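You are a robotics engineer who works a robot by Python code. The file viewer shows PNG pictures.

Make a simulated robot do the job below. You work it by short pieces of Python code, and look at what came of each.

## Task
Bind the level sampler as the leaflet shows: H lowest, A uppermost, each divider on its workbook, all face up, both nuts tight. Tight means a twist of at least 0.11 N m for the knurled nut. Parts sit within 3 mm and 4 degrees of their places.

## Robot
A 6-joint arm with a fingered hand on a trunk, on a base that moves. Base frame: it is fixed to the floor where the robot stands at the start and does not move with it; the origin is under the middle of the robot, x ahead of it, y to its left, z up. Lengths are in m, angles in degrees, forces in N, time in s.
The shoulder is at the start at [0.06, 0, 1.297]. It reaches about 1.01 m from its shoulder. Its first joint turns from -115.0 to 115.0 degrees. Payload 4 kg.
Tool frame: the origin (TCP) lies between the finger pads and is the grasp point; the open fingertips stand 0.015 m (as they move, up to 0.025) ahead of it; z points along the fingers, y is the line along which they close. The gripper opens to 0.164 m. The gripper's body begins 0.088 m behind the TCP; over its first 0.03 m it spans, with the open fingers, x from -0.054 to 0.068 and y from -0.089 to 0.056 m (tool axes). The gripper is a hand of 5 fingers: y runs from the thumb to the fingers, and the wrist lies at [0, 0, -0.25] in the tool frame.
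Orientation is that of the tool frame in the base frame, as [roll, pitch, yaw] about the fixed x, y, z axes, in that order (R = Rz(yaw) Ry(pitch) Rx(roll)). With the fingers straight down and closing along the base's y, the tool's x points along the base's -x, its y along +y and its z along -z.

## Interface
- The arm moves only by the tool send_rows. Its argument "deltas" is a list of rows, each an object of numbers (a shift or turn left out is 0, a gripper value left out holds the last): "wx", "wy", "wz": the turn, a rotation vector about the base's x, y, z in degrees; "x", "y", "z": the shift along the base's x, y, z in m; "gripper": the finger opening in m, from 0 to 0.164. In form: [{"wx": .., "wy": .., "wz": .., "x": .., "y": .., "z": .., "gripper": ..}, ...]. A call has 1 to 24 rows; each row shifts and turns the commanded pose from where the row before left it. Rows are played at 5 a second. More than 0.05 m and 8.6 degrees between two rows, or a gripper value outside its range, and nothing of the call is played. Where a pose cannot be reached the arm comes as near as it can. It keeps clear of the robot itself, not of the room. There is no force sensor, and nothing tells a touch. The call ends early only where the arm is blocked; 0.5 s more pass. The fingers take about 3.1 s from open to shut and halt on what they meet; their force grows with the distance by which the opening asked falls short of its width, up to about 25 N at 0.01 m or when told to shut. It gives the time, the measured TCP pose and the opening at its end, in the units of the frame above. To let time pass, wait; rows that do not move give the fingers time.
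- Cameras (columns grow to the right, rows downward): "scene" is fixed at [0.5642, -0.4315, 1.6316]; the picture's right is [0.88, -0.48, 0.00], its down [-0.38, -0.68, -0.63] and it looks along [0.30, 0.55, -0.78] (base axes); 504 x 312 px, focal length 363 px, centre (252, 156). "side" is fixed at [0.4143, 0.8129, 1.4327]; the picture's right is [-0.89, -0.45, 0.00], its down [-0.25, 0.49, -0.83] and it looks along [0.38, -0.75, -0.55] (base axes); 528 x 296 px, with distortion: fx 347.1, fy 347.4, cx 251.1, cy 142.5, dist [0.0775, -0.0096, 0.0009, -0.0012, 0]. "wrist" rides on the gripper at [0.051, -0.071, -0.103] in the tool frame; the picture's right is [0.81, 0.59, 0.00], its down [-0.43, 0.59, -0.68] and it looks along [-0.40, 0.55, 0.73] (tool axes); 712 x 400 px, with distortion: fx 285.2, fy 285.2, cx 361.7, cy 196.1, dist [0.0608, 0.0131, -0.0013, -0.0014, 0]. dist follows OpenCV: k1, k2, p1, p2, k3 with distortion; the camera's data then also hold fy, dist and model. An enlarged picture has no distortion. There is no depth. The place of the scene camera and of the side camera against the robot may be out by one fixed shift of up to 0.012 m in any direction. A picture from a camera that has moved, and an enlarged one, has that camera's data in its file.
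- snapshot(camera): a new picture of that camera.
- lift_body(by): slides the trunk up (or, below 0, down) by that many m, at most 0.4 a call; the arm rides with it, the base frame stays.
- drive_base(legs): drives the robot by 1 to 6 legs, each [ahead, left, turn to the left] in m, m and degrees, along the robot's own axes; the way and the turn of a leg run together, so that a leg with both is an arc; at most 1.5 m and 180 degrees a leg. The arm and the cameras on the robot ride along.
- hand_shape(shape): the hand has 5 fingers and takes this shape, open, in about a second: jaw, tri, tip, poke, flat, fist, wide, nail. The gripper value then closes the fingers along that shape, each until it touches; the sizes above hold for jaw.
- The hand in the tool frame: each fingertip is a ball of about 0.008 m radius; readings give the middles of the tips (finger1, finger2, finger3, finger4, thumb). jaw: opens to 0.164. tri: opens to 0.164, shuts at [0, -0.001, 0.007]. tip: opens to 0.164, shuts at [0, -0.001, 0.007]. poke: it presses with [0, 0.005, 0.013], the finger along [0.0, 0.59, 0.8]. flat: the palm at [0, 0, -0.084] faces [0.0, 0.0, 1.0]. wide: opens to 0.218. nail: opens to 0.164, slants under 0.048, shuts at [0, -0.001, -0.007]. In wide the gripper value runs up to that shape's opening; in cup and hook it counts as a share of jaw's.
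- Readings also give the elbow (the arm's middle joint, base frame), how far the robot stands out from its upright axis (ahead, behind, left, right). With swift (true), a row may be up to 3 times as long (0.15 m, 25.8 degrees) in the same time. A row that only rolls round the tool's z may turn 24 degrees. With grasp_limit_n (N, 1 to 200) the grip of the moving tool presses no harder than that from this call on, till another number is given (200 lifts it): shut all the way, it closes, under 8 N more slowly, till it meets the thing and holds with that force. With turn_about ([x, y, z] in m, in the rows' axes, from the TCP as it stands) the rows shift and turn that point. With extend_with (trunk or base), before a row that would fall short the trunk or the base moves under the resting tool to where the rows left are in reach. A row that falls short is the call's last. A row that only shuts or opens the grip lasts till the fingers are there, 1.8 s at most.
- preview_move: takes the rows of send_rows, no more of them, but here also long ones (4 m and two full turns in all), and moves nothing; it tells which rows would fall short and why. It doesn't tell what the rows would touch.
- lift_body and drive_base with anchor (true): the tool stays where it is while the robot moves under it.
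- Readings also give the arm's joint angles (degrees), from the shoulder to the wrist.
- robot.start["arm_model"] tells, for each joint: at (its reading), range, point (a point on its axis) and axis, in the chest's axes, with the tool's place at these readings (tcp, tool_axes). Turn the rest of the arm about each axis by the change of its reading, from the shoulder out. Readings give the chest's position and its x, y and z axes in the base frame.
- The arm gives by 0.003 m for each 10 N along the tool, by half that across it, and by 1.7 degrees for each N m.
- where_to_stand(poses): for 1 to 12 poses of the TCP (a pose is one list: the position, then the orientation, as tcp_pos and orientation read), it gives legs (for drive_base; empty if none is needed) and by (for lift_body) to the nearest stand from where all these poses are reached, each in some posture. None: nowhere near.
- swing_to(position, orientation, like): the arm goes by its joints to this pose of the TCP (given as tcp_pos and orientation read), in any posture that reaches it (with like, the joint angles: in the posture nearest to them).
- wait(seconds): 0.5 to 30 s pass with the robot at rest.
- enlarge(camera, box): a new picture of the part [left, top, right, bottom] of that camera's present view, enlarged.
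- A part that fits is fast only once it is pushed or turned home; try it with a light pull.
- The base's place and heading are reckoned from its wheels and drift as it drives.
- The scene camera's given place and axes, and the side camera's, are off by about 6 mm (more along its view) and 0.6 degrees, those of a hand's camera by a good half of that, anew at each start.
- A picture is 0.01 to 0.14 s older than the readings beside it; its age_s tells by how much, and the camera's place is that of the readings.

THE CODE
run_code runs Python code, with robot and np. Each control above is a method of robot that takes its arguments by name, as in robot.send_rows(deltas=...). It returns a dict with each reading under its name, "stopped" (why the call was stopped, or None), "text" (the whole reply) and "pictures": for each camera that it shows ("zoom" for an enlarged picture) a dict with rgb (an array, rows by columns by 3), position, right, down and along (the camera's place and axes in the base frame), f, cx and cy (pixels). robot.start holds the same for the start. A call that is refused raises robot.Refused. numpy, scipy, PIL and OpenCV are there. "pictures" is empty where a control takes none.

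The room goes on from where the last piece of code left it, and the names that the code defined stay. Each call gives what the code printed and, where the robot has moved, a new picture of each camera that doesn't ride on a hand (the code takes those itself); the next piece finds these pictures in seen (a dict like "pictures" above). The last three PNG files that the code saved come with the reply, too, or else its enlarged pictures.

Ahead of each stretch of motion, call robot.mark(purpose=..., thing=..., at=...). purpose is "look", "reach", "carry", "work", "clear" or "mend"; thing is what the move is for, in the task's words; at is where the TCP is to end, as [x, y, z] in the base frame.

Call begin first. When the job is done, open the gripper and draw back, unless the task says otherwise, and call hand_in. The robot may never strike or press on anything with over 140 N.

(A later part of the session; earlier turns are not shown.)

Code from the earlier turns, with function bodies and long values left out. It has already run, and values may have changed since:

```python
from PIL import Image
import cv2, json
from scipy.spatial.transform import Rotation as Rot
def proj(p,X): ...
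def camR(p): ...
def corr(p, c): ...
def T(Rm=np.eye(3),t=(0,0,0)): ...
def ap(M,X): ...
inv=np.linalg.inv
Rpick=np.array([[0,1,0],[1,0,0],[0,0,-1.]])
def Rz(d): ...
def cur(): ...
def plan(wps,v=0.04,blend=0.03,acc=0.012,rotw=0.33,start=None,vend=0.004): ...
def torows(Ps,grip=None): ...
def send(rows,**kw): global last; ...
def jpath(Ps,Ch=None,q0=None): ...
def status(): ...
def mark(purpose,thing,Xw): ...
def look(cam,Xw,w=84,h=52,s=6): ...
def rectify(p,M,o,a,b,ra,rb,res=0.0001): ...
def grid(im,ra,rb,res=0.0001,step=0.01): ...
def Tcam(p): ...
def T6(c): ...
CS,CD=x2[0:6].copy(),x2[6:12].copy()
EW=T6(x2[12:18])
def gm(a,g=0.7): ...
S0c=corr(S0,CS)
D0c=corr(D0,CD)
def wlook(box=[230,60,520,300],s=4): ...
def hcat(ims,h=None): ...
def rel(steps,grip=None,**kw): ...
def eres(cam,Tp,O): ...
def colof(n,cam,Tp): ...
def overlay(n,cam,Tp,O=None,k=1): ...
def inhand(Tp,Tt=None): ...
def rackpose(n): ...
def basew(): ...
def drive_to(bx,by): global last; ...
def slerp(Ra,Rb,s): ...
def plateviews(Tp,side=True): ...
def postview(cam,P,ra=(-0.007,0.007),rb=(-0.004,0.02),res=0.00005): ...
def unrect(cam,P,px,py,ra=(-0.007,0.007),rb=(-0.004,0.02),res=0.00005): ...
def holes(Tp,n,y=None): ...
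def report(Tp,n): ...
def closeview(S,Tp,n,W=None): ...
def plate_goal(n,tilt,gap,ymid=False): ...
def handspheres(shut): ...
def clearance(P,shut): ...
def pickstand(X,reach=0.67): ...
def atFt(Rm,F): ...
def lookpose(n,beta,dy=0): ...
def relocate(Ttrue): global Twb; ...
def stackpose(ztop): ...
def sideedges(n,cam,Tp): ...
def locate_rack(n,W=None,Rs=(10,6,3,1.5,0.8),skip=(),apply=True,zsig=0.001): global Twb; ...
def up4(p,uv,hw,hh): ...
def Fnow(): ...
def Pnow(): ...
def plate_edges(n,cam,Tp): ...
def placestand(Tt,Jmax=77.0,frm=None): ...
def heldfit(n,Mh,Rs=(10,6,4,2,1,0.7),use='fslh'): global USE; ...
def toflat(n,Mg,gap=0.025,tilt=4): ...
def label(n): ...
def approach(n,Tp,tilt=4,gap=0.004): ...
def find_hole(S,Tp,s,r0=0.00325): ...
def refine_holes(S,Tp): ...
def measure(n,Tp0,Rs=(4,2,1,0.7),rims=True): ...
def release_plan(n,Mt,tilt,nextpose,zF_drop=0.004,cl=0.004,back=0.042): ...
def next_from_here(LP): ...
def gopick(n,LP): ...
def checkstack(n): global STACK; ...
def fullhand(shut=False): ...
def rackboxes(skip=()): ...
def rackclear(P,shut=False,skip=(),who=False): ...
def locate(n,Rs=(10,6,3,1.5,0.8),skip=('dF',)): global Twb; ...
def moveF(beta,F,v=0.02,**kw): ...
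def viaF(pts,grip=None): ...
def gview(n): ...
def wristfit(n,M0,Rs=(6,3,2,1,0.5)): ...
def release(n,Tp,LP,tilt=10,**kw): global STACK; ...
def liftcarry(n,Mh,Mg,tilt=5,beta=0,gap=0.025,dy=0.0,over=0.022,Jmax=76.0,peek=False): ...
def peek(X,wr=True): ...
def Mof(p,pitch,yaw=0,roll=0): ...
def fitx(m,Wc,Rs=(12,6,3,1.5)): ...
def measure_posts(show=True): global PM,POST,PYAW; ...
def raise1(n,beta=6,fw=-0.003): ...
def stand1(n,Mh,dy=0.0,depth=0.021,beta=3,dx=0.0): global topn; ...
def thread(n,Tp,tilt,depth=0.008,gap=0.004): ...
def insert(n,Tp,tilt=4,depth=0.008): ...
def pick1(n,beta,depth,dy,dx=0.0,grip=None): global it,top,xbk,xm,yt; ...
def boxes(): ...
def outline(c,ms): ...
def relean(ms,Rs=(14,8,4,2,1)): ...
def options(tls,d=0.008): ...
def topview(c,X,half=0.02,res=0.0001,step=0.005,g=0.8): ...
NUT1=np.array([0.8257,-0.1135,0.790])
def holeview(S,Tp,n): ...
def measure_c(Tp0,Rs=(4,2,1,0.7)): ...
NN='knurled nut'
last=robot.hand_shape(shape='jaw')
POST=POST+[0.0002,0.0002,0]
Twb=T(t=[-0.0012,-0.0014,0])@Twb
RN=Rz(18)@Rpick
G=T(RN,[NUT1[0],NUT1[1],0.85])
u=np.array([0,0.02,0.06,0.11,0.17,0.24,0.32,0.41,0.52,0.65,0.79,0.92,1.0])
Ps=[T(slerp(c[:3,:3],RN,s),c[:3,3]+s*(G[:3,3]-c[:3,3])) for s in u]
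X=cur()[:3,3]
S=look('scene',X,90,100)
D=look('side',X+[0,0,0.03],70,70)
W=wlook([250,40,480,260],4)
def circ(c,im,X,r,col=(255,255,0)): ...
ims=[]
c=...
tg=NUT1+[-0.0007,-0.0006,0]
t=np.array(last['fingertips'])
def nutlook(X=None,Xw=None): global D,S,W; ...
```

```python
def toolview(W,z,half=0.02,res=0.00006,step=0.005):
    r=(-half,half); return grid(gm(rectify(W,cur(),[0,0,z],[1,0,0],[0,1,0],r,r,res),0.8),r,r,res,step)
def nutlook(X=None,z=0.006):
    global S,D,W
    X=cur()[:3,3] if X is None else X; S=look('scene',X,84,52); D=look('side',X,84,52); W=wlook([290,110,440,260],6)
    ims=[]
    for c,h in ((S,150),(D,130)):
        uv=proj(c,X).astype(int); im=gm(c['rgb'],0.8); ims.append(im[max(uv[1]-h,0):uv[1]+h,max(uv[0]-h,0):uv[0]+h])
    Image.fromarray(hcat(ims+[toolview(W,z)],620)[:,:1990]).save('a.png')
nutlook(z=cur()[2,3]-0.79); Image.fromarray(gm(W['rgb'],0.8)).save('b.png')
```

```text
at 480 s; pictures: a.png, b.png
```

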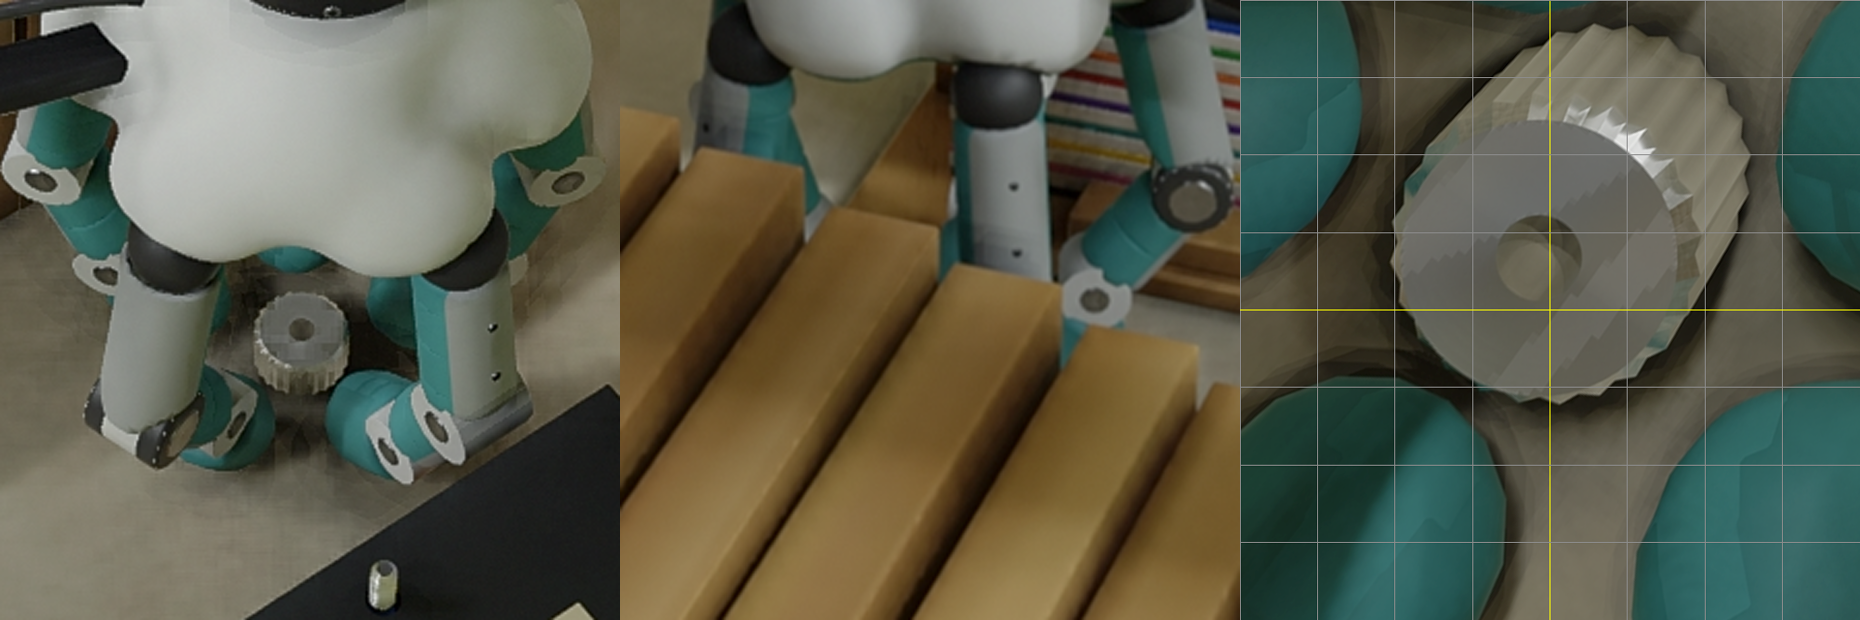

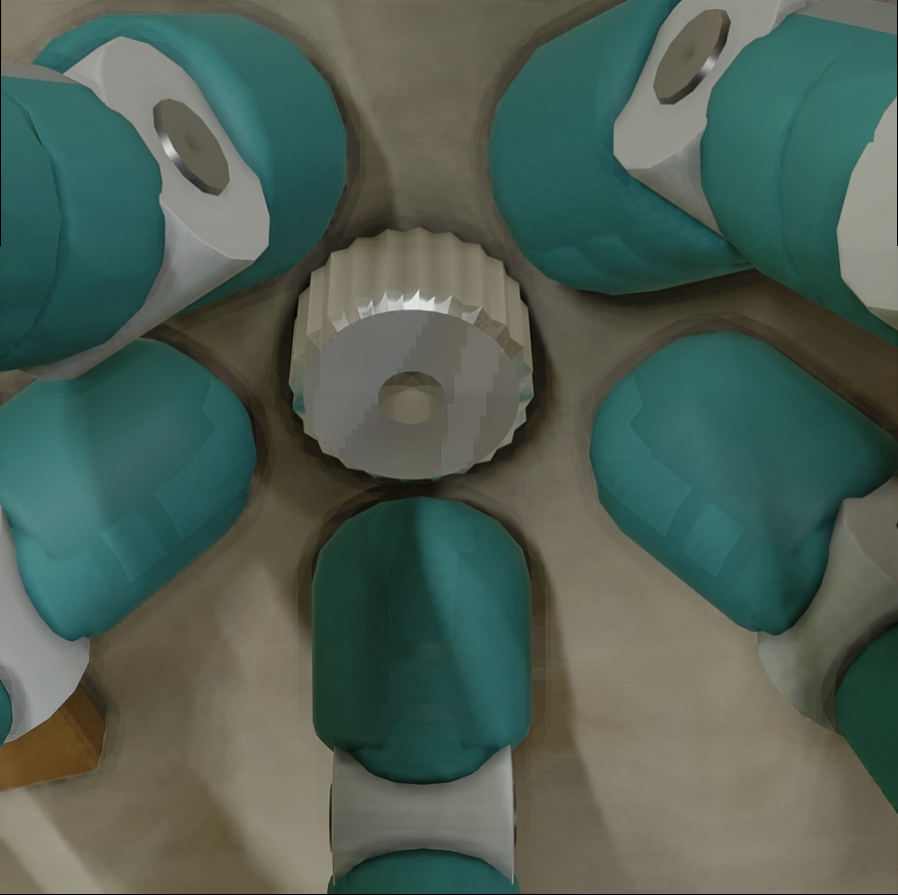

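```python
d=cur()[:3,:3]@np.array([-0.0007,-0.003,0])
rel([d*0.6,d*0.4,(0,0,0),(0,0,0)],grip=0.0,grasp_limit_n=12); status(); t=np.array(last['fingertips']); print(t,np.hypot(t[:,0],t[:,1]))
nutlook(z=0.0063); Image.open('a.png').save('b.png')
mark('carry',NN,[*POST[1,:2],0.872]); rel([(0,0,0.004),(0,0,0.008),(0,0,0.008)]); status(); t=np.array(last['fingertips']); print(t,np.hypot(t[:,0],t[:,1]))
nutlook(z=0.0063)
```

```text
t 481.4 tcp(w) [ 0.8232 -0.1172  0.7971] open 0.0146 J [-20.9, 71.8, 0.0, 76.3, 0.1, 31.9, -4.8] chest z 1.2965 stopped None
[[ 0.0147 -0.0048  0.0063]
 [ 0.0087  0.0128  0.006 ]
 [-0.0097  0.0118  0.0072]
 [-0.0143 -0.0054  0.0065]
 [ 0.     -0.0149  0.0071]] [0.0155 0.0155 0.0153 0.0153 0.0149]
t 482.5 tcp(w) [ 0.8243 -0.1166  0.8158] open 0.0153 J [-20.9, 69.0, 0.0, 78.2, 0.2, 32.8, -4.8] chest z 1.2965 stopped None
[[ 0.0137 -0.0039  0.0062]
 [ 0.009   0.0118  0.006 ]
 [-0.0091  0.0123  0.0056]
 [-0.0143 -0.0054  0.0065]
 [-0.0002 -0.0155  0.0067]] [0.0142 0.0148 0.0153 0.0153 0.0155]
at 482 s; pictures: scene, side, b.png, a.png
```

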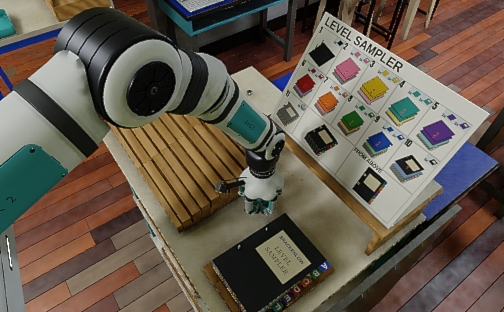

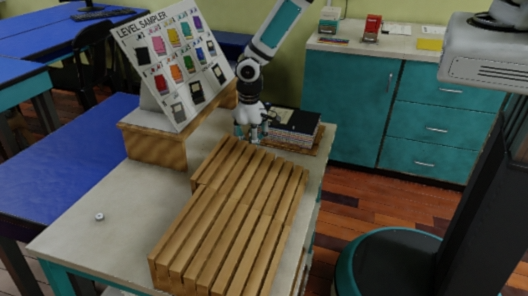

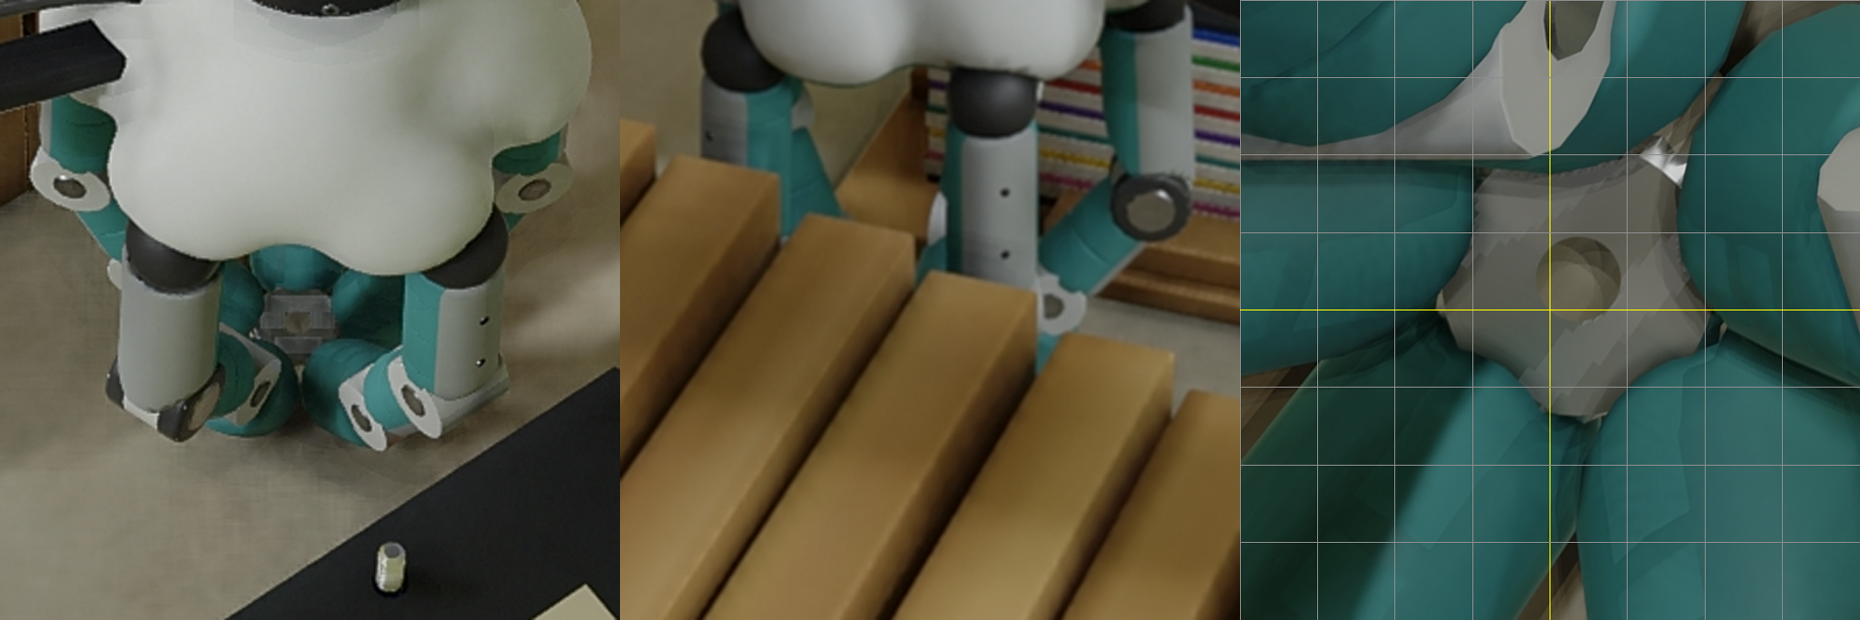

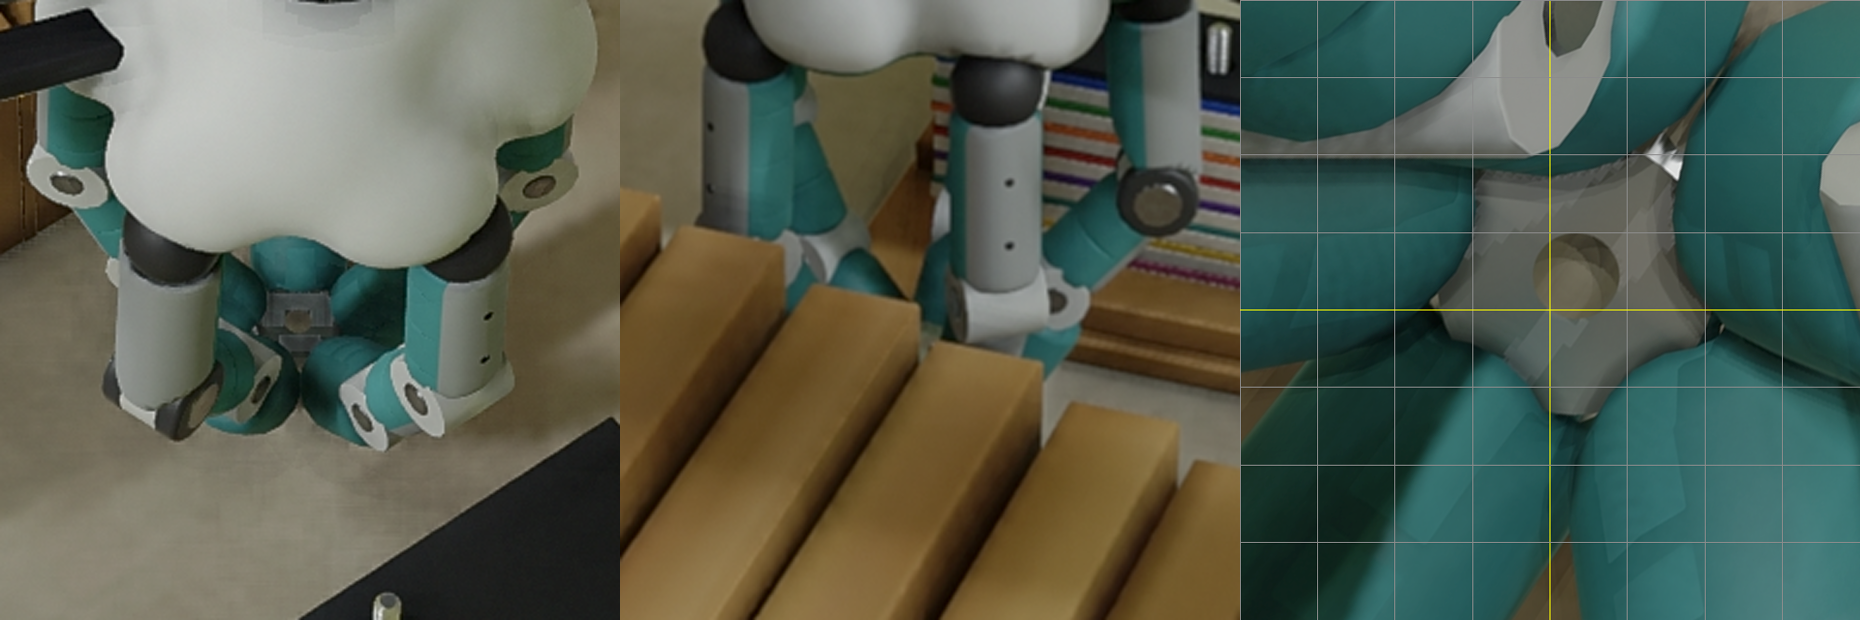

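```python
def Ryaw(a): return Rz(a)@Rpick
PK=POST[1].copy()
Ps=plan([T(Ryaw(18),[0.8235,-0.119,0.878]),T(Ryaw(58),[PK[0],PK[1],0.908])],v=[0.022,0.04],blend=0.02); print(len(Ps)-1,jpath(Ps)[0][-1].round())
send(torows(Ps)); status(); t=np.array(last['fingertips']); print(t.mean(0))
VW=[]
def postlook(k=1):
    global W
    W=wlook([130,0,600,260],4); VW.append((cur(),W,Twb.copy()))
    a=np.hstack([topview(W,X,0.01,0.00005,0.002) for X in POST]); b=cv2.resize(gm(W['rgb'],0.8),None,fx=400/W['rgb'].shape[0],fy=400/W['rgb'].shape[0],interpolation=cv2.INTER_AREA)
    Image.fromarray(np.hstack([a,b[:400]])).save('a.png')
postlook()
```

```text
11 [-14.  51.  98.   0.  31. -51.]
t 485.1 tcp(w) [ 0.7812 -0.1956  0.9078] open 0.0159 J [-13.9, 51.3, 0.0, 97.8, -0.1, 31.0, -51.4] chest z 1.2966 stopped None
[ 0.0001 -0.0003  0.0063]
at 485 s; pictures: scene, side, a.png
```

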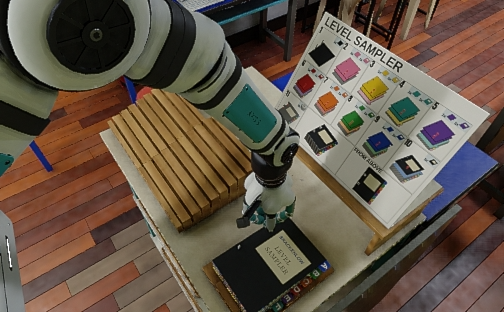

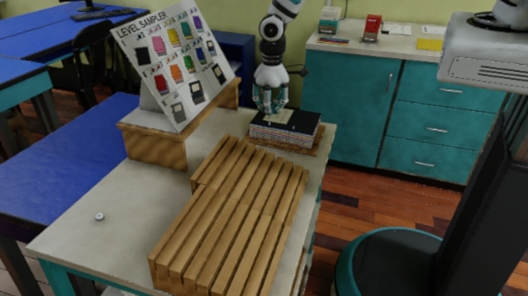

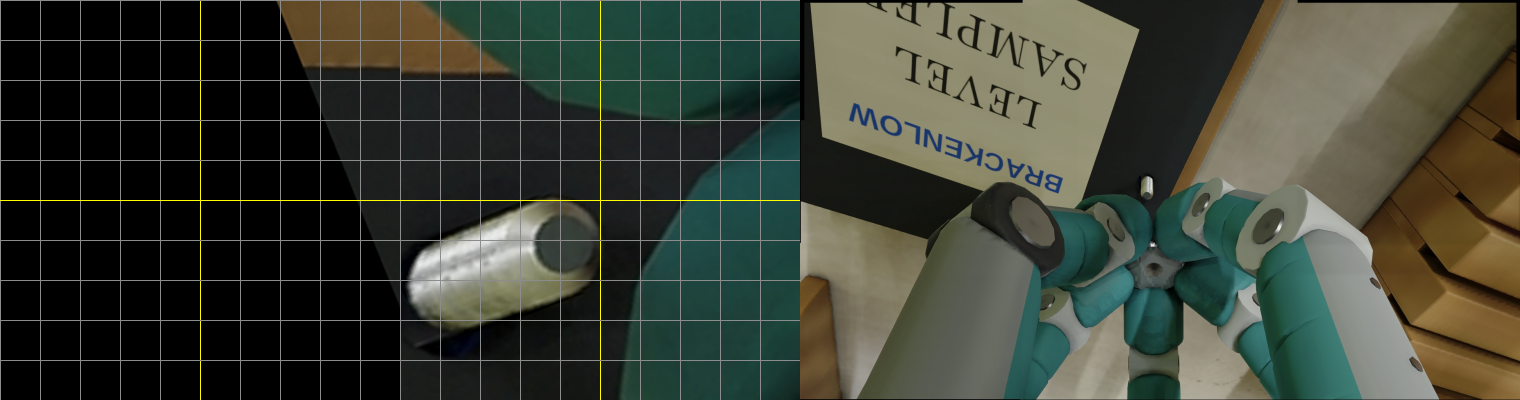

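```python
A1=POST[1]+[-0.00185,-0.0022,0]
def roll(a,dz=0.0,step=22.0,grip=None,dxy=(0,0),ease=True):
    """rows that turn about the upright by a degrees (plus = anticlockwise from above)"""
    k=int(np.ceil(abs(a)/step+(1 if ease else 0))); w=np.ones(k)
    if ease and k>2: w[0]=w[-1]=0.5
    w/=w.sum(); d=Twb[:3,:3].T@np.array([dxy[0],dxy[1],dz]); rows=[]
    for s in w:
        r=dict(wz=float(a*s))
        if np.abs(d).max()>0: r.update(x=float(d[0]*s),y=float(d[1]*s),z=float(d[2]*s))
        rows.append(r)
    if grip is not None: rows[0]['gripper']=grip
    return rows
J7=lambda: last['joint angles'][6]
send(roll(J7()+167)); status(); t=np.array(last['fingertips']); print(t.mean(0)); postlook()
```

```text
t 486.9 tcp(w) [ 0.7823 -0.1964  0.9095] open 0.0159 J [-13.8, 51.2, 0.0, 97.9, -0.2, 30.8, -166.7] chest z 1.2966 stopped None
[-0.     -0.0002  0.0063]
at 487 s; pictures: scene, side, a.png
```

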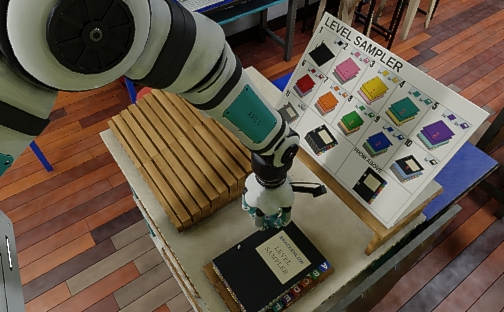

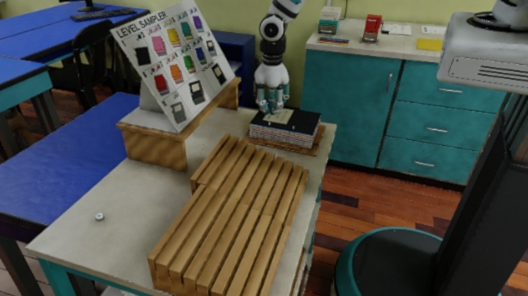

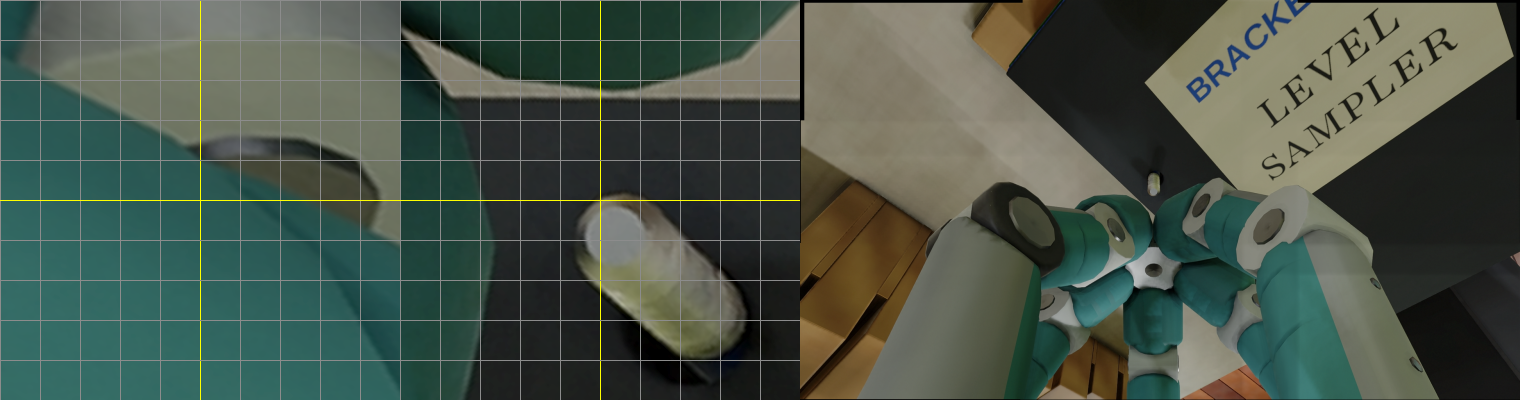

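```python
A2=POST[1]+[0.0007,-0.0018,0]
def cross(rays):
    A=np.zeros((3,3)); b=np.zeros(3)
    for c,d in rays:
        d=d/np.linalg.norm(d); M=np.eye(3)-np.outer(d,d); A+=M; b+=M@c
    x=np.linalg.solve(A,b); return x,[round(float(np.linalg.norm(np.cross(x-c,d/np.linalg.norm(d))))*1000,2) for c,d in rays]
def toolray(v,A): Ti=inv(v[0]); c=ap(Ti,v[1]['position']); return c,ap(Ti,A)-c
r1=toolray(VW[0],A1); r2=toolray(VW[1],A2); print(r1[0],r2[0])
Rr=Rz(115.3); x,e=cross([(Rr@r1[0],Rr@r1[1]),r2]); print('post tip in tool frame',x*1000,e,'world offset',cur()[:3,:3]@x*1000)
print('tool z',cur()[:3,2], VW[0][0][:3,2])
nutlook(X=cur()[:3,3]+[0,0,-0.02],z=0.0063)
Image.fromarray(np.hstack([topview(S,cur()[:3,3]+[0,0,-0.006],0.012,0.00005,0.002),topview(S,POST[1],0.012,0.00005,0.002)])).save('b.png')
```

```text
[ 0.0539 -0.0718 -0.105 ] [ 0.0515 -0.0713 -0.1038]
post tip in tool frame [ 0.3574 -0.5393 54.4819] [0.44, 0.44] world offset [  0.38    -0.594  -54.4812]
tool z [-0.0021 -0.0033 -1.    ] [-0.0043 -0.0035 -1.    ]
Traceback (most recent call last):
  File "code159", line 11, in <module>
    nutlook(X=cur()[:3,3]+[0,0,-0.02],z=0.0063)
    ~~~~~~~^^^^^^^^^^^^^^^^^^^^^^^^^^^^^^^^^^^^
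  File "code155", line 9, in nutlook
    Image.fromarray(hcat(ims+[toolview(W,z)],620)[:,:1990]).save('a.png')
                    ~~~~^^^^^^^^^^^^^^^^^^^^^^^^^
  File "code23", line 17, in hcat
    h=h or max(i.shape[0] for i in ims); return np.hstack([cv2.resize(i,(int(i.shape[1]*h/i.shape[0]),h),interpolation=cv2.INTER_CUBIC) for i in ims])
                                                           ~~~~~~~~~~^^^^^^^^^^^^^^^^^^^^^^^^^^^^^^^^^^^^^^^^^^^^^^^^^^^^^^^^^^^^^^^^^^
cv2.error: OpenCV(4.12.0) /io/opencv/modules/imgproc/src/resize.cpp:4208: error: (-215:Assertion failed) !ssize.empty() in function 'resize'
at 487 s; pictures: 2520_zoom.png, 2521_zoom.png, 2522_zoom.png
```

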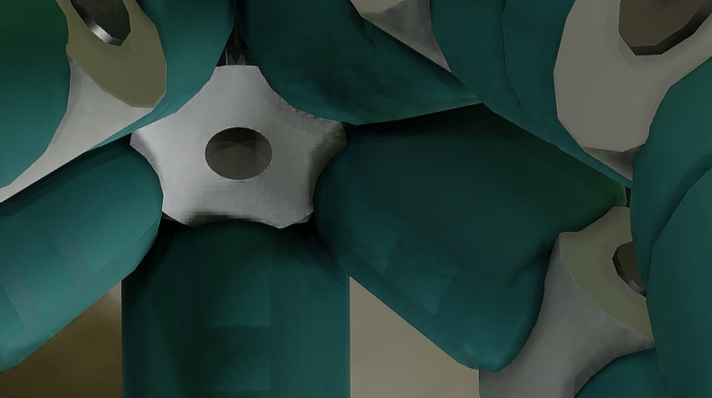

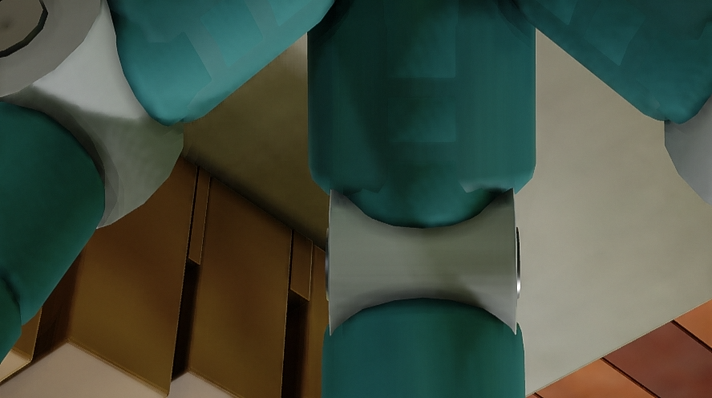

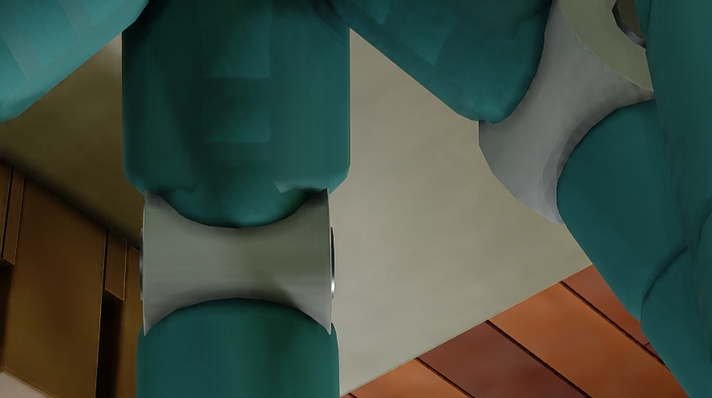

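```python
print(EW)
X=cur()[:3,3]; print(S['rgb'].shape,proj(S,X),D['rgb'].shape,proj(D,X))
```

```text
[[ 1.     -0.0046  0.0027  0.0003]
 [ 0.0046  1.     -0.0014 -0.0007]
 [-0.0026  0.0014  1.     -0.0025]
 [ 0.      0.      0.      1.    ]]
(312, 504, 3) [-1095.5987   126.3209] (311, 528, 3) [11618.9227 13137.4129]
at 487 s; pictures: none, as the robot has not moved
```

```python
R_=(Rot.from_rotvec(CS[3:]).as_matrix().T@camR(S0c)@np.linalg.inv(camR(seen['scene']))).T; print(Rot.from_matrix(R_).as_rotvec(degrees=True))
Rr=Rz(round(float(Rot.from_matrix(R_).as_rotvec(degrees=True)[2]),3)); print(corr(seen['scene'],CS)['position']-S0c['position'],corr(seen['side'],CD)['position']-D0c['position'])
# hand camera in the tool frame, from many readings
Ms=[inv(v[0])@Tcam(v[1]) for v in VW]; print([m_.round(4) for m_ in Ms])
p=robot.snapshot(camera='wrist')['pictures']['wrist']; Tb=inv(Twb)@cur(); print((inv(Tb)@Tcam(p)).round(4))
p0=robot.start['pictures'].get('wrist'); print(robot.start['tcp_pos'],robot.start['orientation'],None if p0 is None else Tcam(p0))
```

```text
[ 0.   -0.    7.15]
[0.0002 0.0001 0.    ] [0.0001 0.0001 0.    ]
[array([[ 0.8084, -0.4371, -0.3943,  0.0539],
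       [ 0.5886,  0.5931,  0.5494, -0.0718],
       [-0.0063, -0.6762,  0.7367, -0.105 ],
       [ 0.    ,  0.    ,  0.    ,  1.    ]]), array([[ 0.8072, -0.437 , -0.3969,  0.0515],
       [ 0.5903,  0.593 ,  0.5476, -0.0713],
       [-0.004 , -0.6763,  0.7366, -0.1038],
       [ 0.    ,  0.    ,  0.    ,  1.    ]])]
[[ 0.8081 -0.4327 -0.3997  0.05  ]
 [ 0.5891  0.5949  0.5469 -0.0697]
 [ 0.0011 -0.6774  0.7356 -0.1024]
 [ 0.      0.      0.      1.    ]]
[0.519, 0.0075, 1.0948] [-179.9, -0.1, -180.0] [[-0.809   0.4327  0.3979  0.4664]
 [ 0.5878  0.5957  0.5474 -0.0619]
 [-0.0002  0.6767 -0.7362  1.1976]
 [ 0.      0.      0.      1.    ]]
at 487 s; pictures: none, as the robot has not moved
```

```python
e_=np.array([np.cos(np.radians(-54)),np.sin(np.radians(-54)),0]); al=-0.677*e_+[0,0,0.736]; al/=np.linalg.norm(al); ri=np.array([0.809,0.5878,0]); ri/=np.linalg.norm(ri)
TC0=T(np.c_[ri,np.cross(al,ri),al],0.0874*e_+[0,0,-0.103]); TCW=TC0@EW; print(TCW.round(4))
for v in VW: print('tcp from camera data',(Tcam(v[1])@inv(TCW))[:3,3],'reading',v[0][:3,3])
def tray(W_,A): M=TCW@inv(Tcam(W_)); c=ap(M,W_['position']); return c,ap(M,A)-c
ra_=tray(VW[0][1],A1); rb_=tray(VW[1][1],A2); Rq=Rz(115.3)
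xp,er=cross([(Rq@ra_[0],Rq@ra_[1]),rb_]); print('post tip in tool frame',xp*1000,er,'world offset',cur()[:3,:3]@xp*1000)
def toolview(W,z,half=0.02,res=0.00006,step=0.005,xy=(0,0)):
    r=(-half,half); return grid(gm(rectify(W,Tcam(W)@inv(TCW),[xy[0],xy[1],z],[1,0,0],[0,1,0],r,r,res),0.8),r,r,res,step)
nutlook(X=cur()[:3,3]+[0,0,-0.02],z=0.0063)
Image.fromarray(np.hstack([topview(S,[*POST[1,:2],cur()[2,3]-0.006],0.012,0.00005,0.002),topview(S,POST[1],0.012,0.00005,0.002),toolview(W,0.0063,0.012,0.00005,0.002)])).save('b.png')
```

```text
[[ 0.8081 -0.4369 -0.3952  0.0529]
 [ 0.5891  0.5935  0.5484 -0.0723]
 [-0.005  -0.6759  0.737  -0.1044]
 [ 0.      0.      0.      1.    ]]
tcp from camera data [ 0.7805 -0.1945  0.9085] reading [ 0.7812 -0.1956  0.9078]
tcp from camera data [ 0.7816 -0.1947  0.909 ] reading [ 0.7823 -0.1964  0.9095]
post tip in tool frame [ 1.6966 -1.0828 54.6888] [0.35, 0.35] world offset [  0.7695  -1.9863 -54.6844]
at 487 s; pictures: a.png, b.png
```

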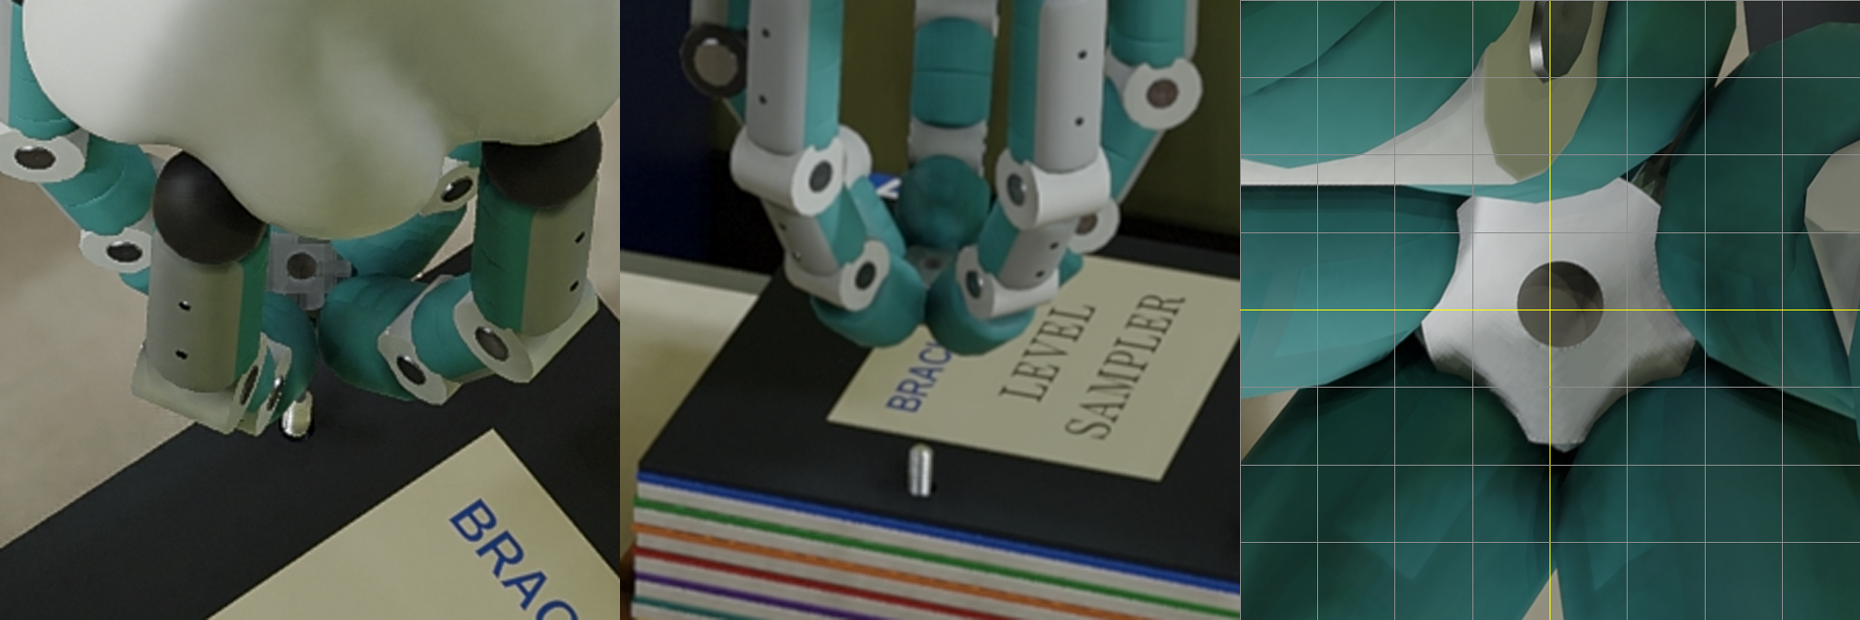

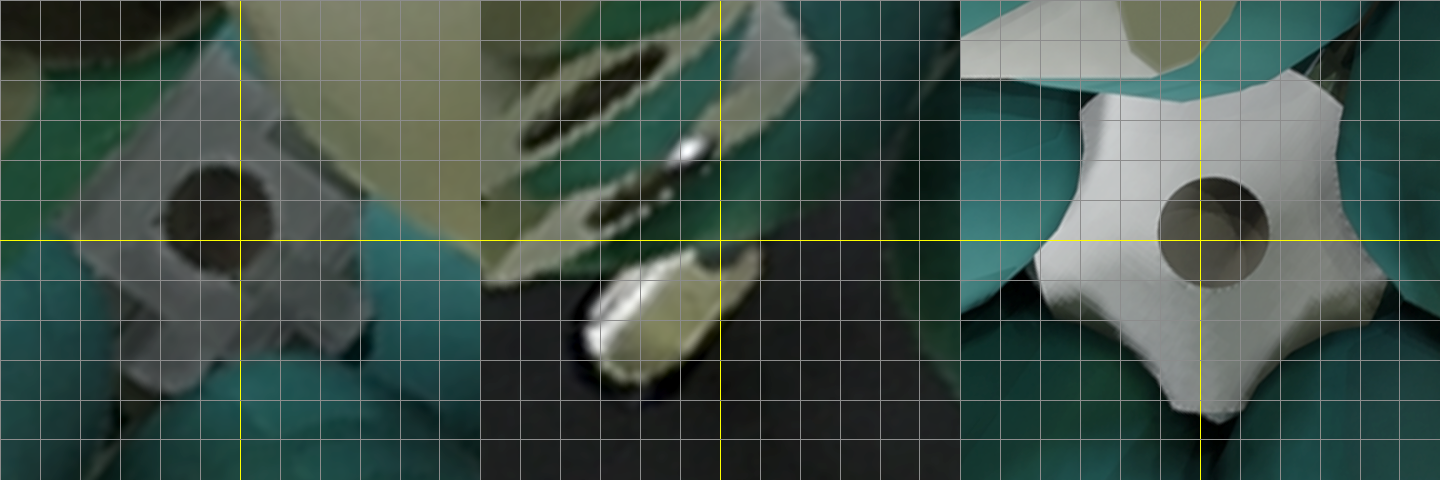

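```python
zt=0.9044
Image.fromarray(np.hstack([topview(S,[*POST[1,:2],zt],0.008,0.00004,0.002),topview(D,[*POST[1,:2],zt],0.008,0.00004,0.002,0.6),topview(D,POST[1],0.008,0.00004,0.002),topview(S,POST[1],0.008,0.00004,0.002)])).save('a.png')
for c in (S,D): d_=POST[1]-c['position']; print(d_[:2]/-d_[2])
```

```text
[0.3588 0.3989]
[ 0.4656 -1.6459]
at 487 s; pictures: a.png
```

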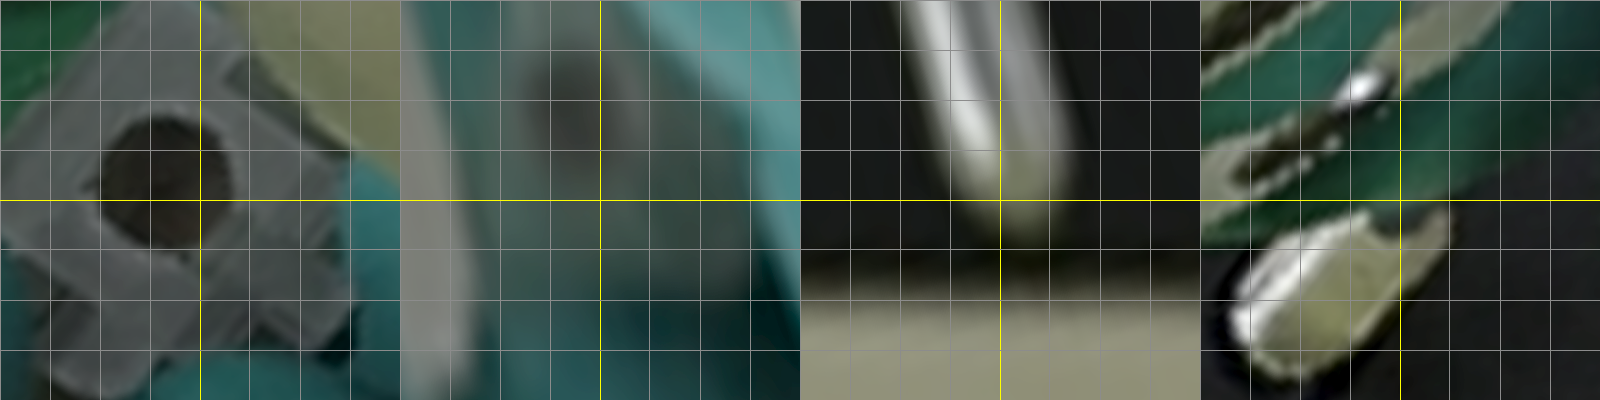

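```python
D3=np.array([0.0009,-0.0016,-0.034]); rel([D3*s for s in (0.12,0.26,0.3,0.22,0.10)]); status()
def holelook(zt,k=1):
    global S,D
    X=np.array([*POST[k,:2],zt]); S=look('scene',X,84,52); D=look('side',X,84,52)
    a=np.hstack([topview(S,X,0.008,0.00004,0.002),topview(D,X,0.008,0.00004,0.002,0.6)])
    ims=[]
    for c,h in ((S,130),(D,110)):
        uv=proj(c,X).astype(int); im=gm(c['rgb'],0.7); ims.append(im[max(uv[1]-h,0):uv[1]+h,max(uv[0]-h,0):uv[0]+h])
    Image.fromarray(np.hstack([a,hcat(ims,400)])).save('a.png')
holelook(0.8692)
```

```text
t 488.3 tcp(w) [ 0.7817 -0.1966  0.8749] open 0.0159 J [-13.7, 55.8, 0.0, 95.9, -0.2, 28.4, -166.7] chest z 1.2966 stopped None
at 488 s; pictures: scene, side, a.png
```

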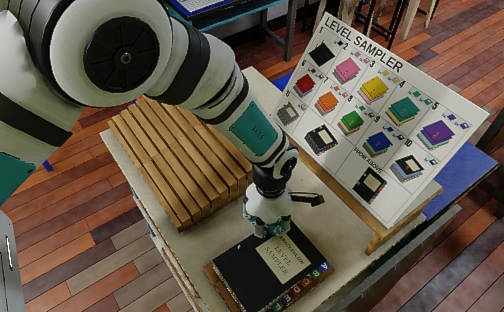

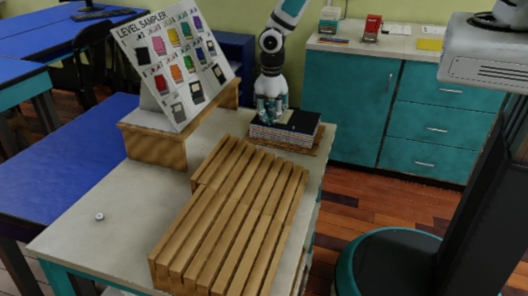

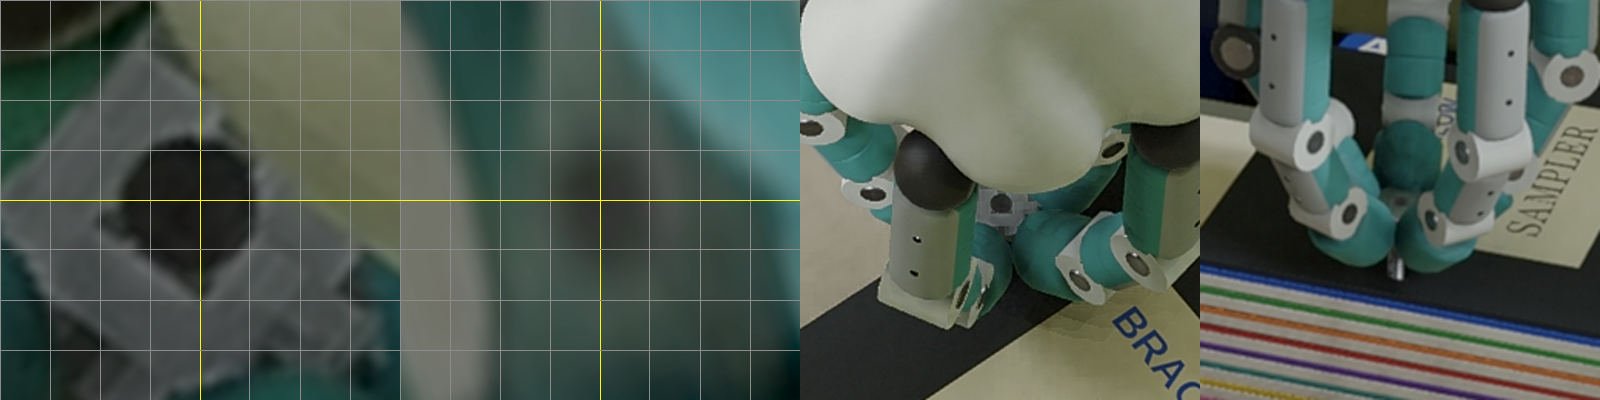

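```python
rel([(0.0005,0,-0.002),(0,0,-0.002),(0,0,-0.0015),(0,0,-0.001)]); status()
def both(zt,k=1):
    global W
    holelook(zt,k); W=wlook([300,140,420,230],6); a=np.array(Image.open('a.png')); Image.fromarray(np.hstack([a,toolview(W,0.0058,0.0095,0.00005,0.002)[:380].repeat(1,0)[np.linspace(0,379,400).astype(int)]])).save('a.png')
    t=np.array(last['fingertips']); print('tips middle',(t.mean(0)*1000).round(1),'r',(np.hypot(t[:,0],t[:,1])*1000).round(1))
both(0.8628)
```

```text
t 489.7 tcp(w) [ 0.784  -0.1973  0.8679] open 0.0159 J [-13.6, 56.7, 0.0, 95.3, -0.1, 28.0, -166.8] chest z 1.2966 stopped None
tips middle [-0.  -0.2  6.3] r [15.3 14.8 14.9 14.6 15.5]
at 490 s; pictures: scene, side, a.png
```

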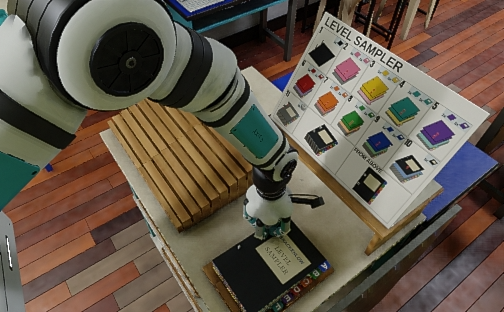

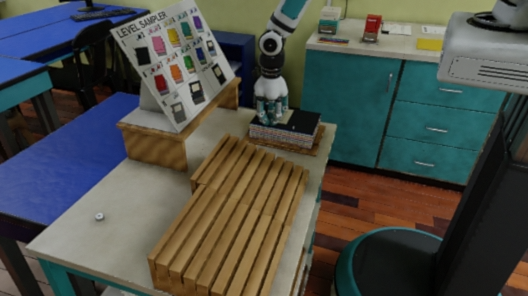

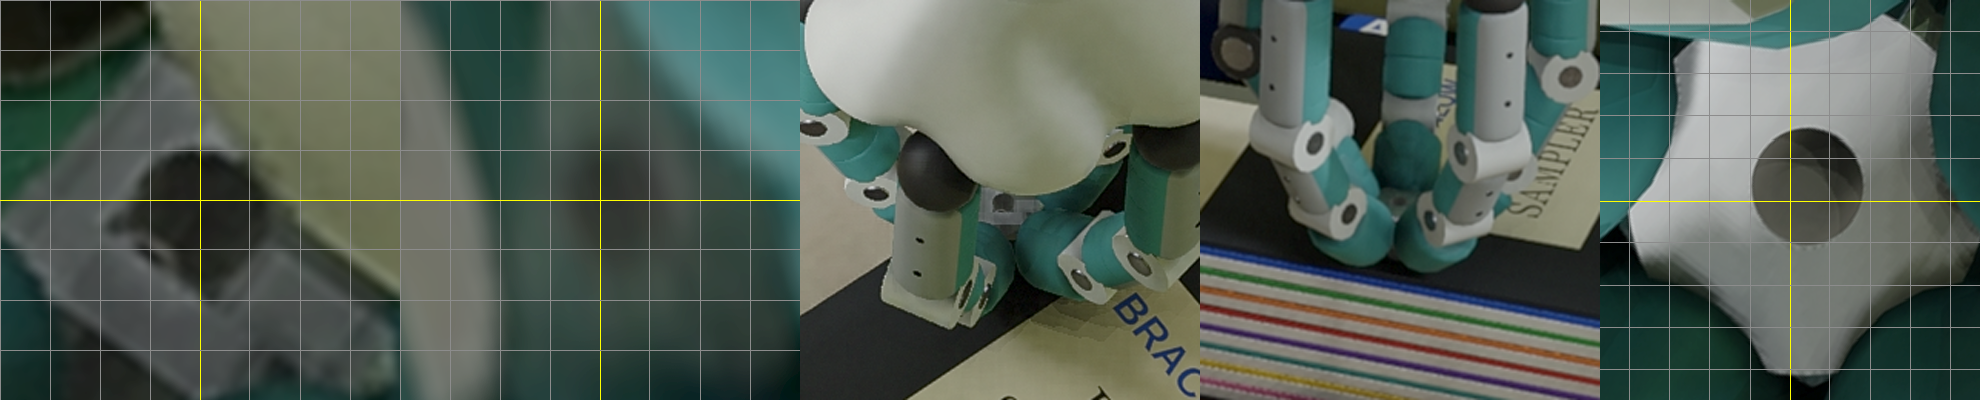

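```python
rel([(0,0,-0.001),(0,0,-0.001)]); status(); both(0.8607)
```

```text
t 490.4 tcp(w) [ 0.7832 -0.1967  0.8652] open 0.0159 J [-13.6, 57.0, 0.0, 95.2, 0.0, 27.8, -166.9] chest z 1.2966 stopped None
tips middle [-0.1 -0.1  6.2] r [14.5 14.7 14.9 14.6 15.5]
at 490 s; pictures: scene, side, a.png
```

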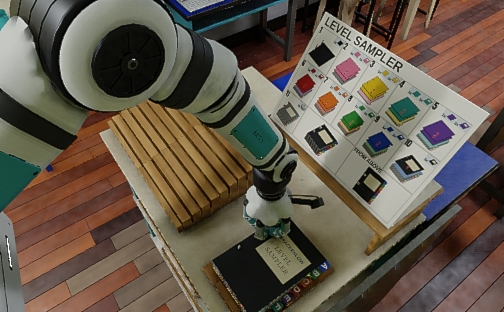

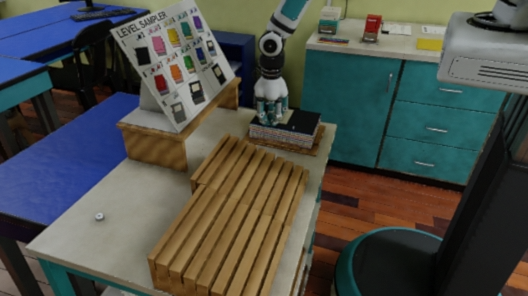

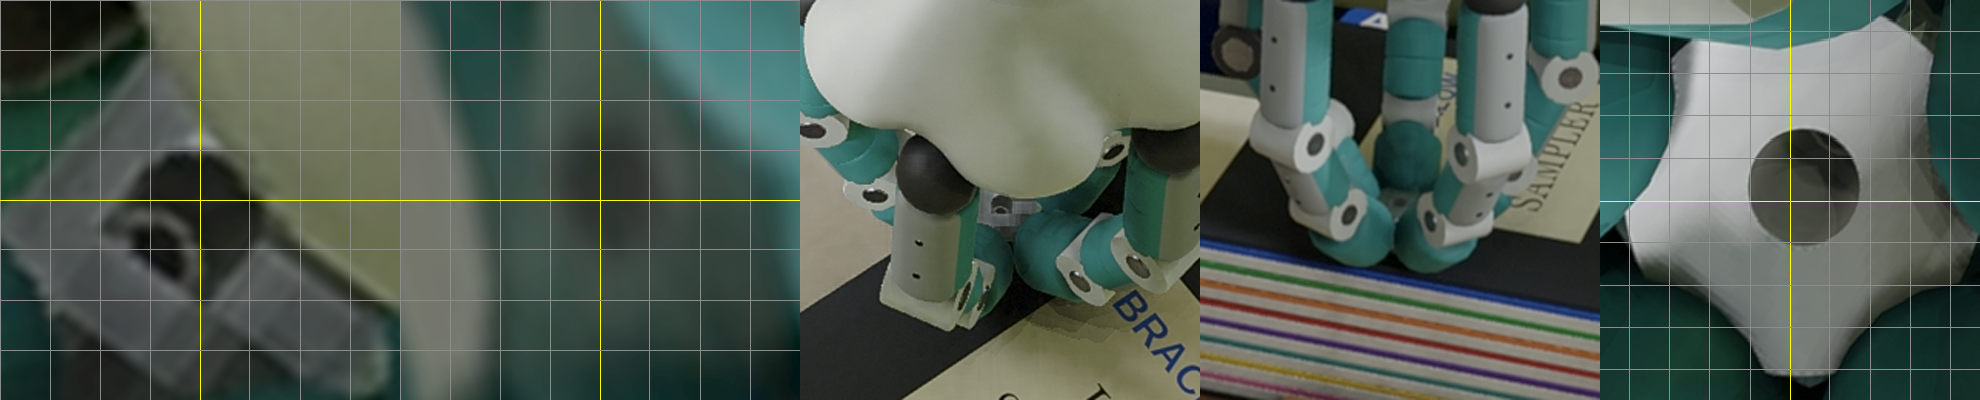

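```python
rel([(0,0,-0.001),(0,0,-0.001),(0,0,-0.001)]); status(); both(0.8574)
```

```text
t 491.2 tcp(w) [ 0.7831 -0.1984  0.8636] open 0.0149 J [-13.6, 57.2, 0.0, 94.9, 0.0, 27.8, -166.9] chest z 1.297 stopped None
tips middle [-0.1 -0.3  6.2] r [14.8 14.7 14.9 14.6 15.5]
at 491 s; pictures: scene, side, a.png
```

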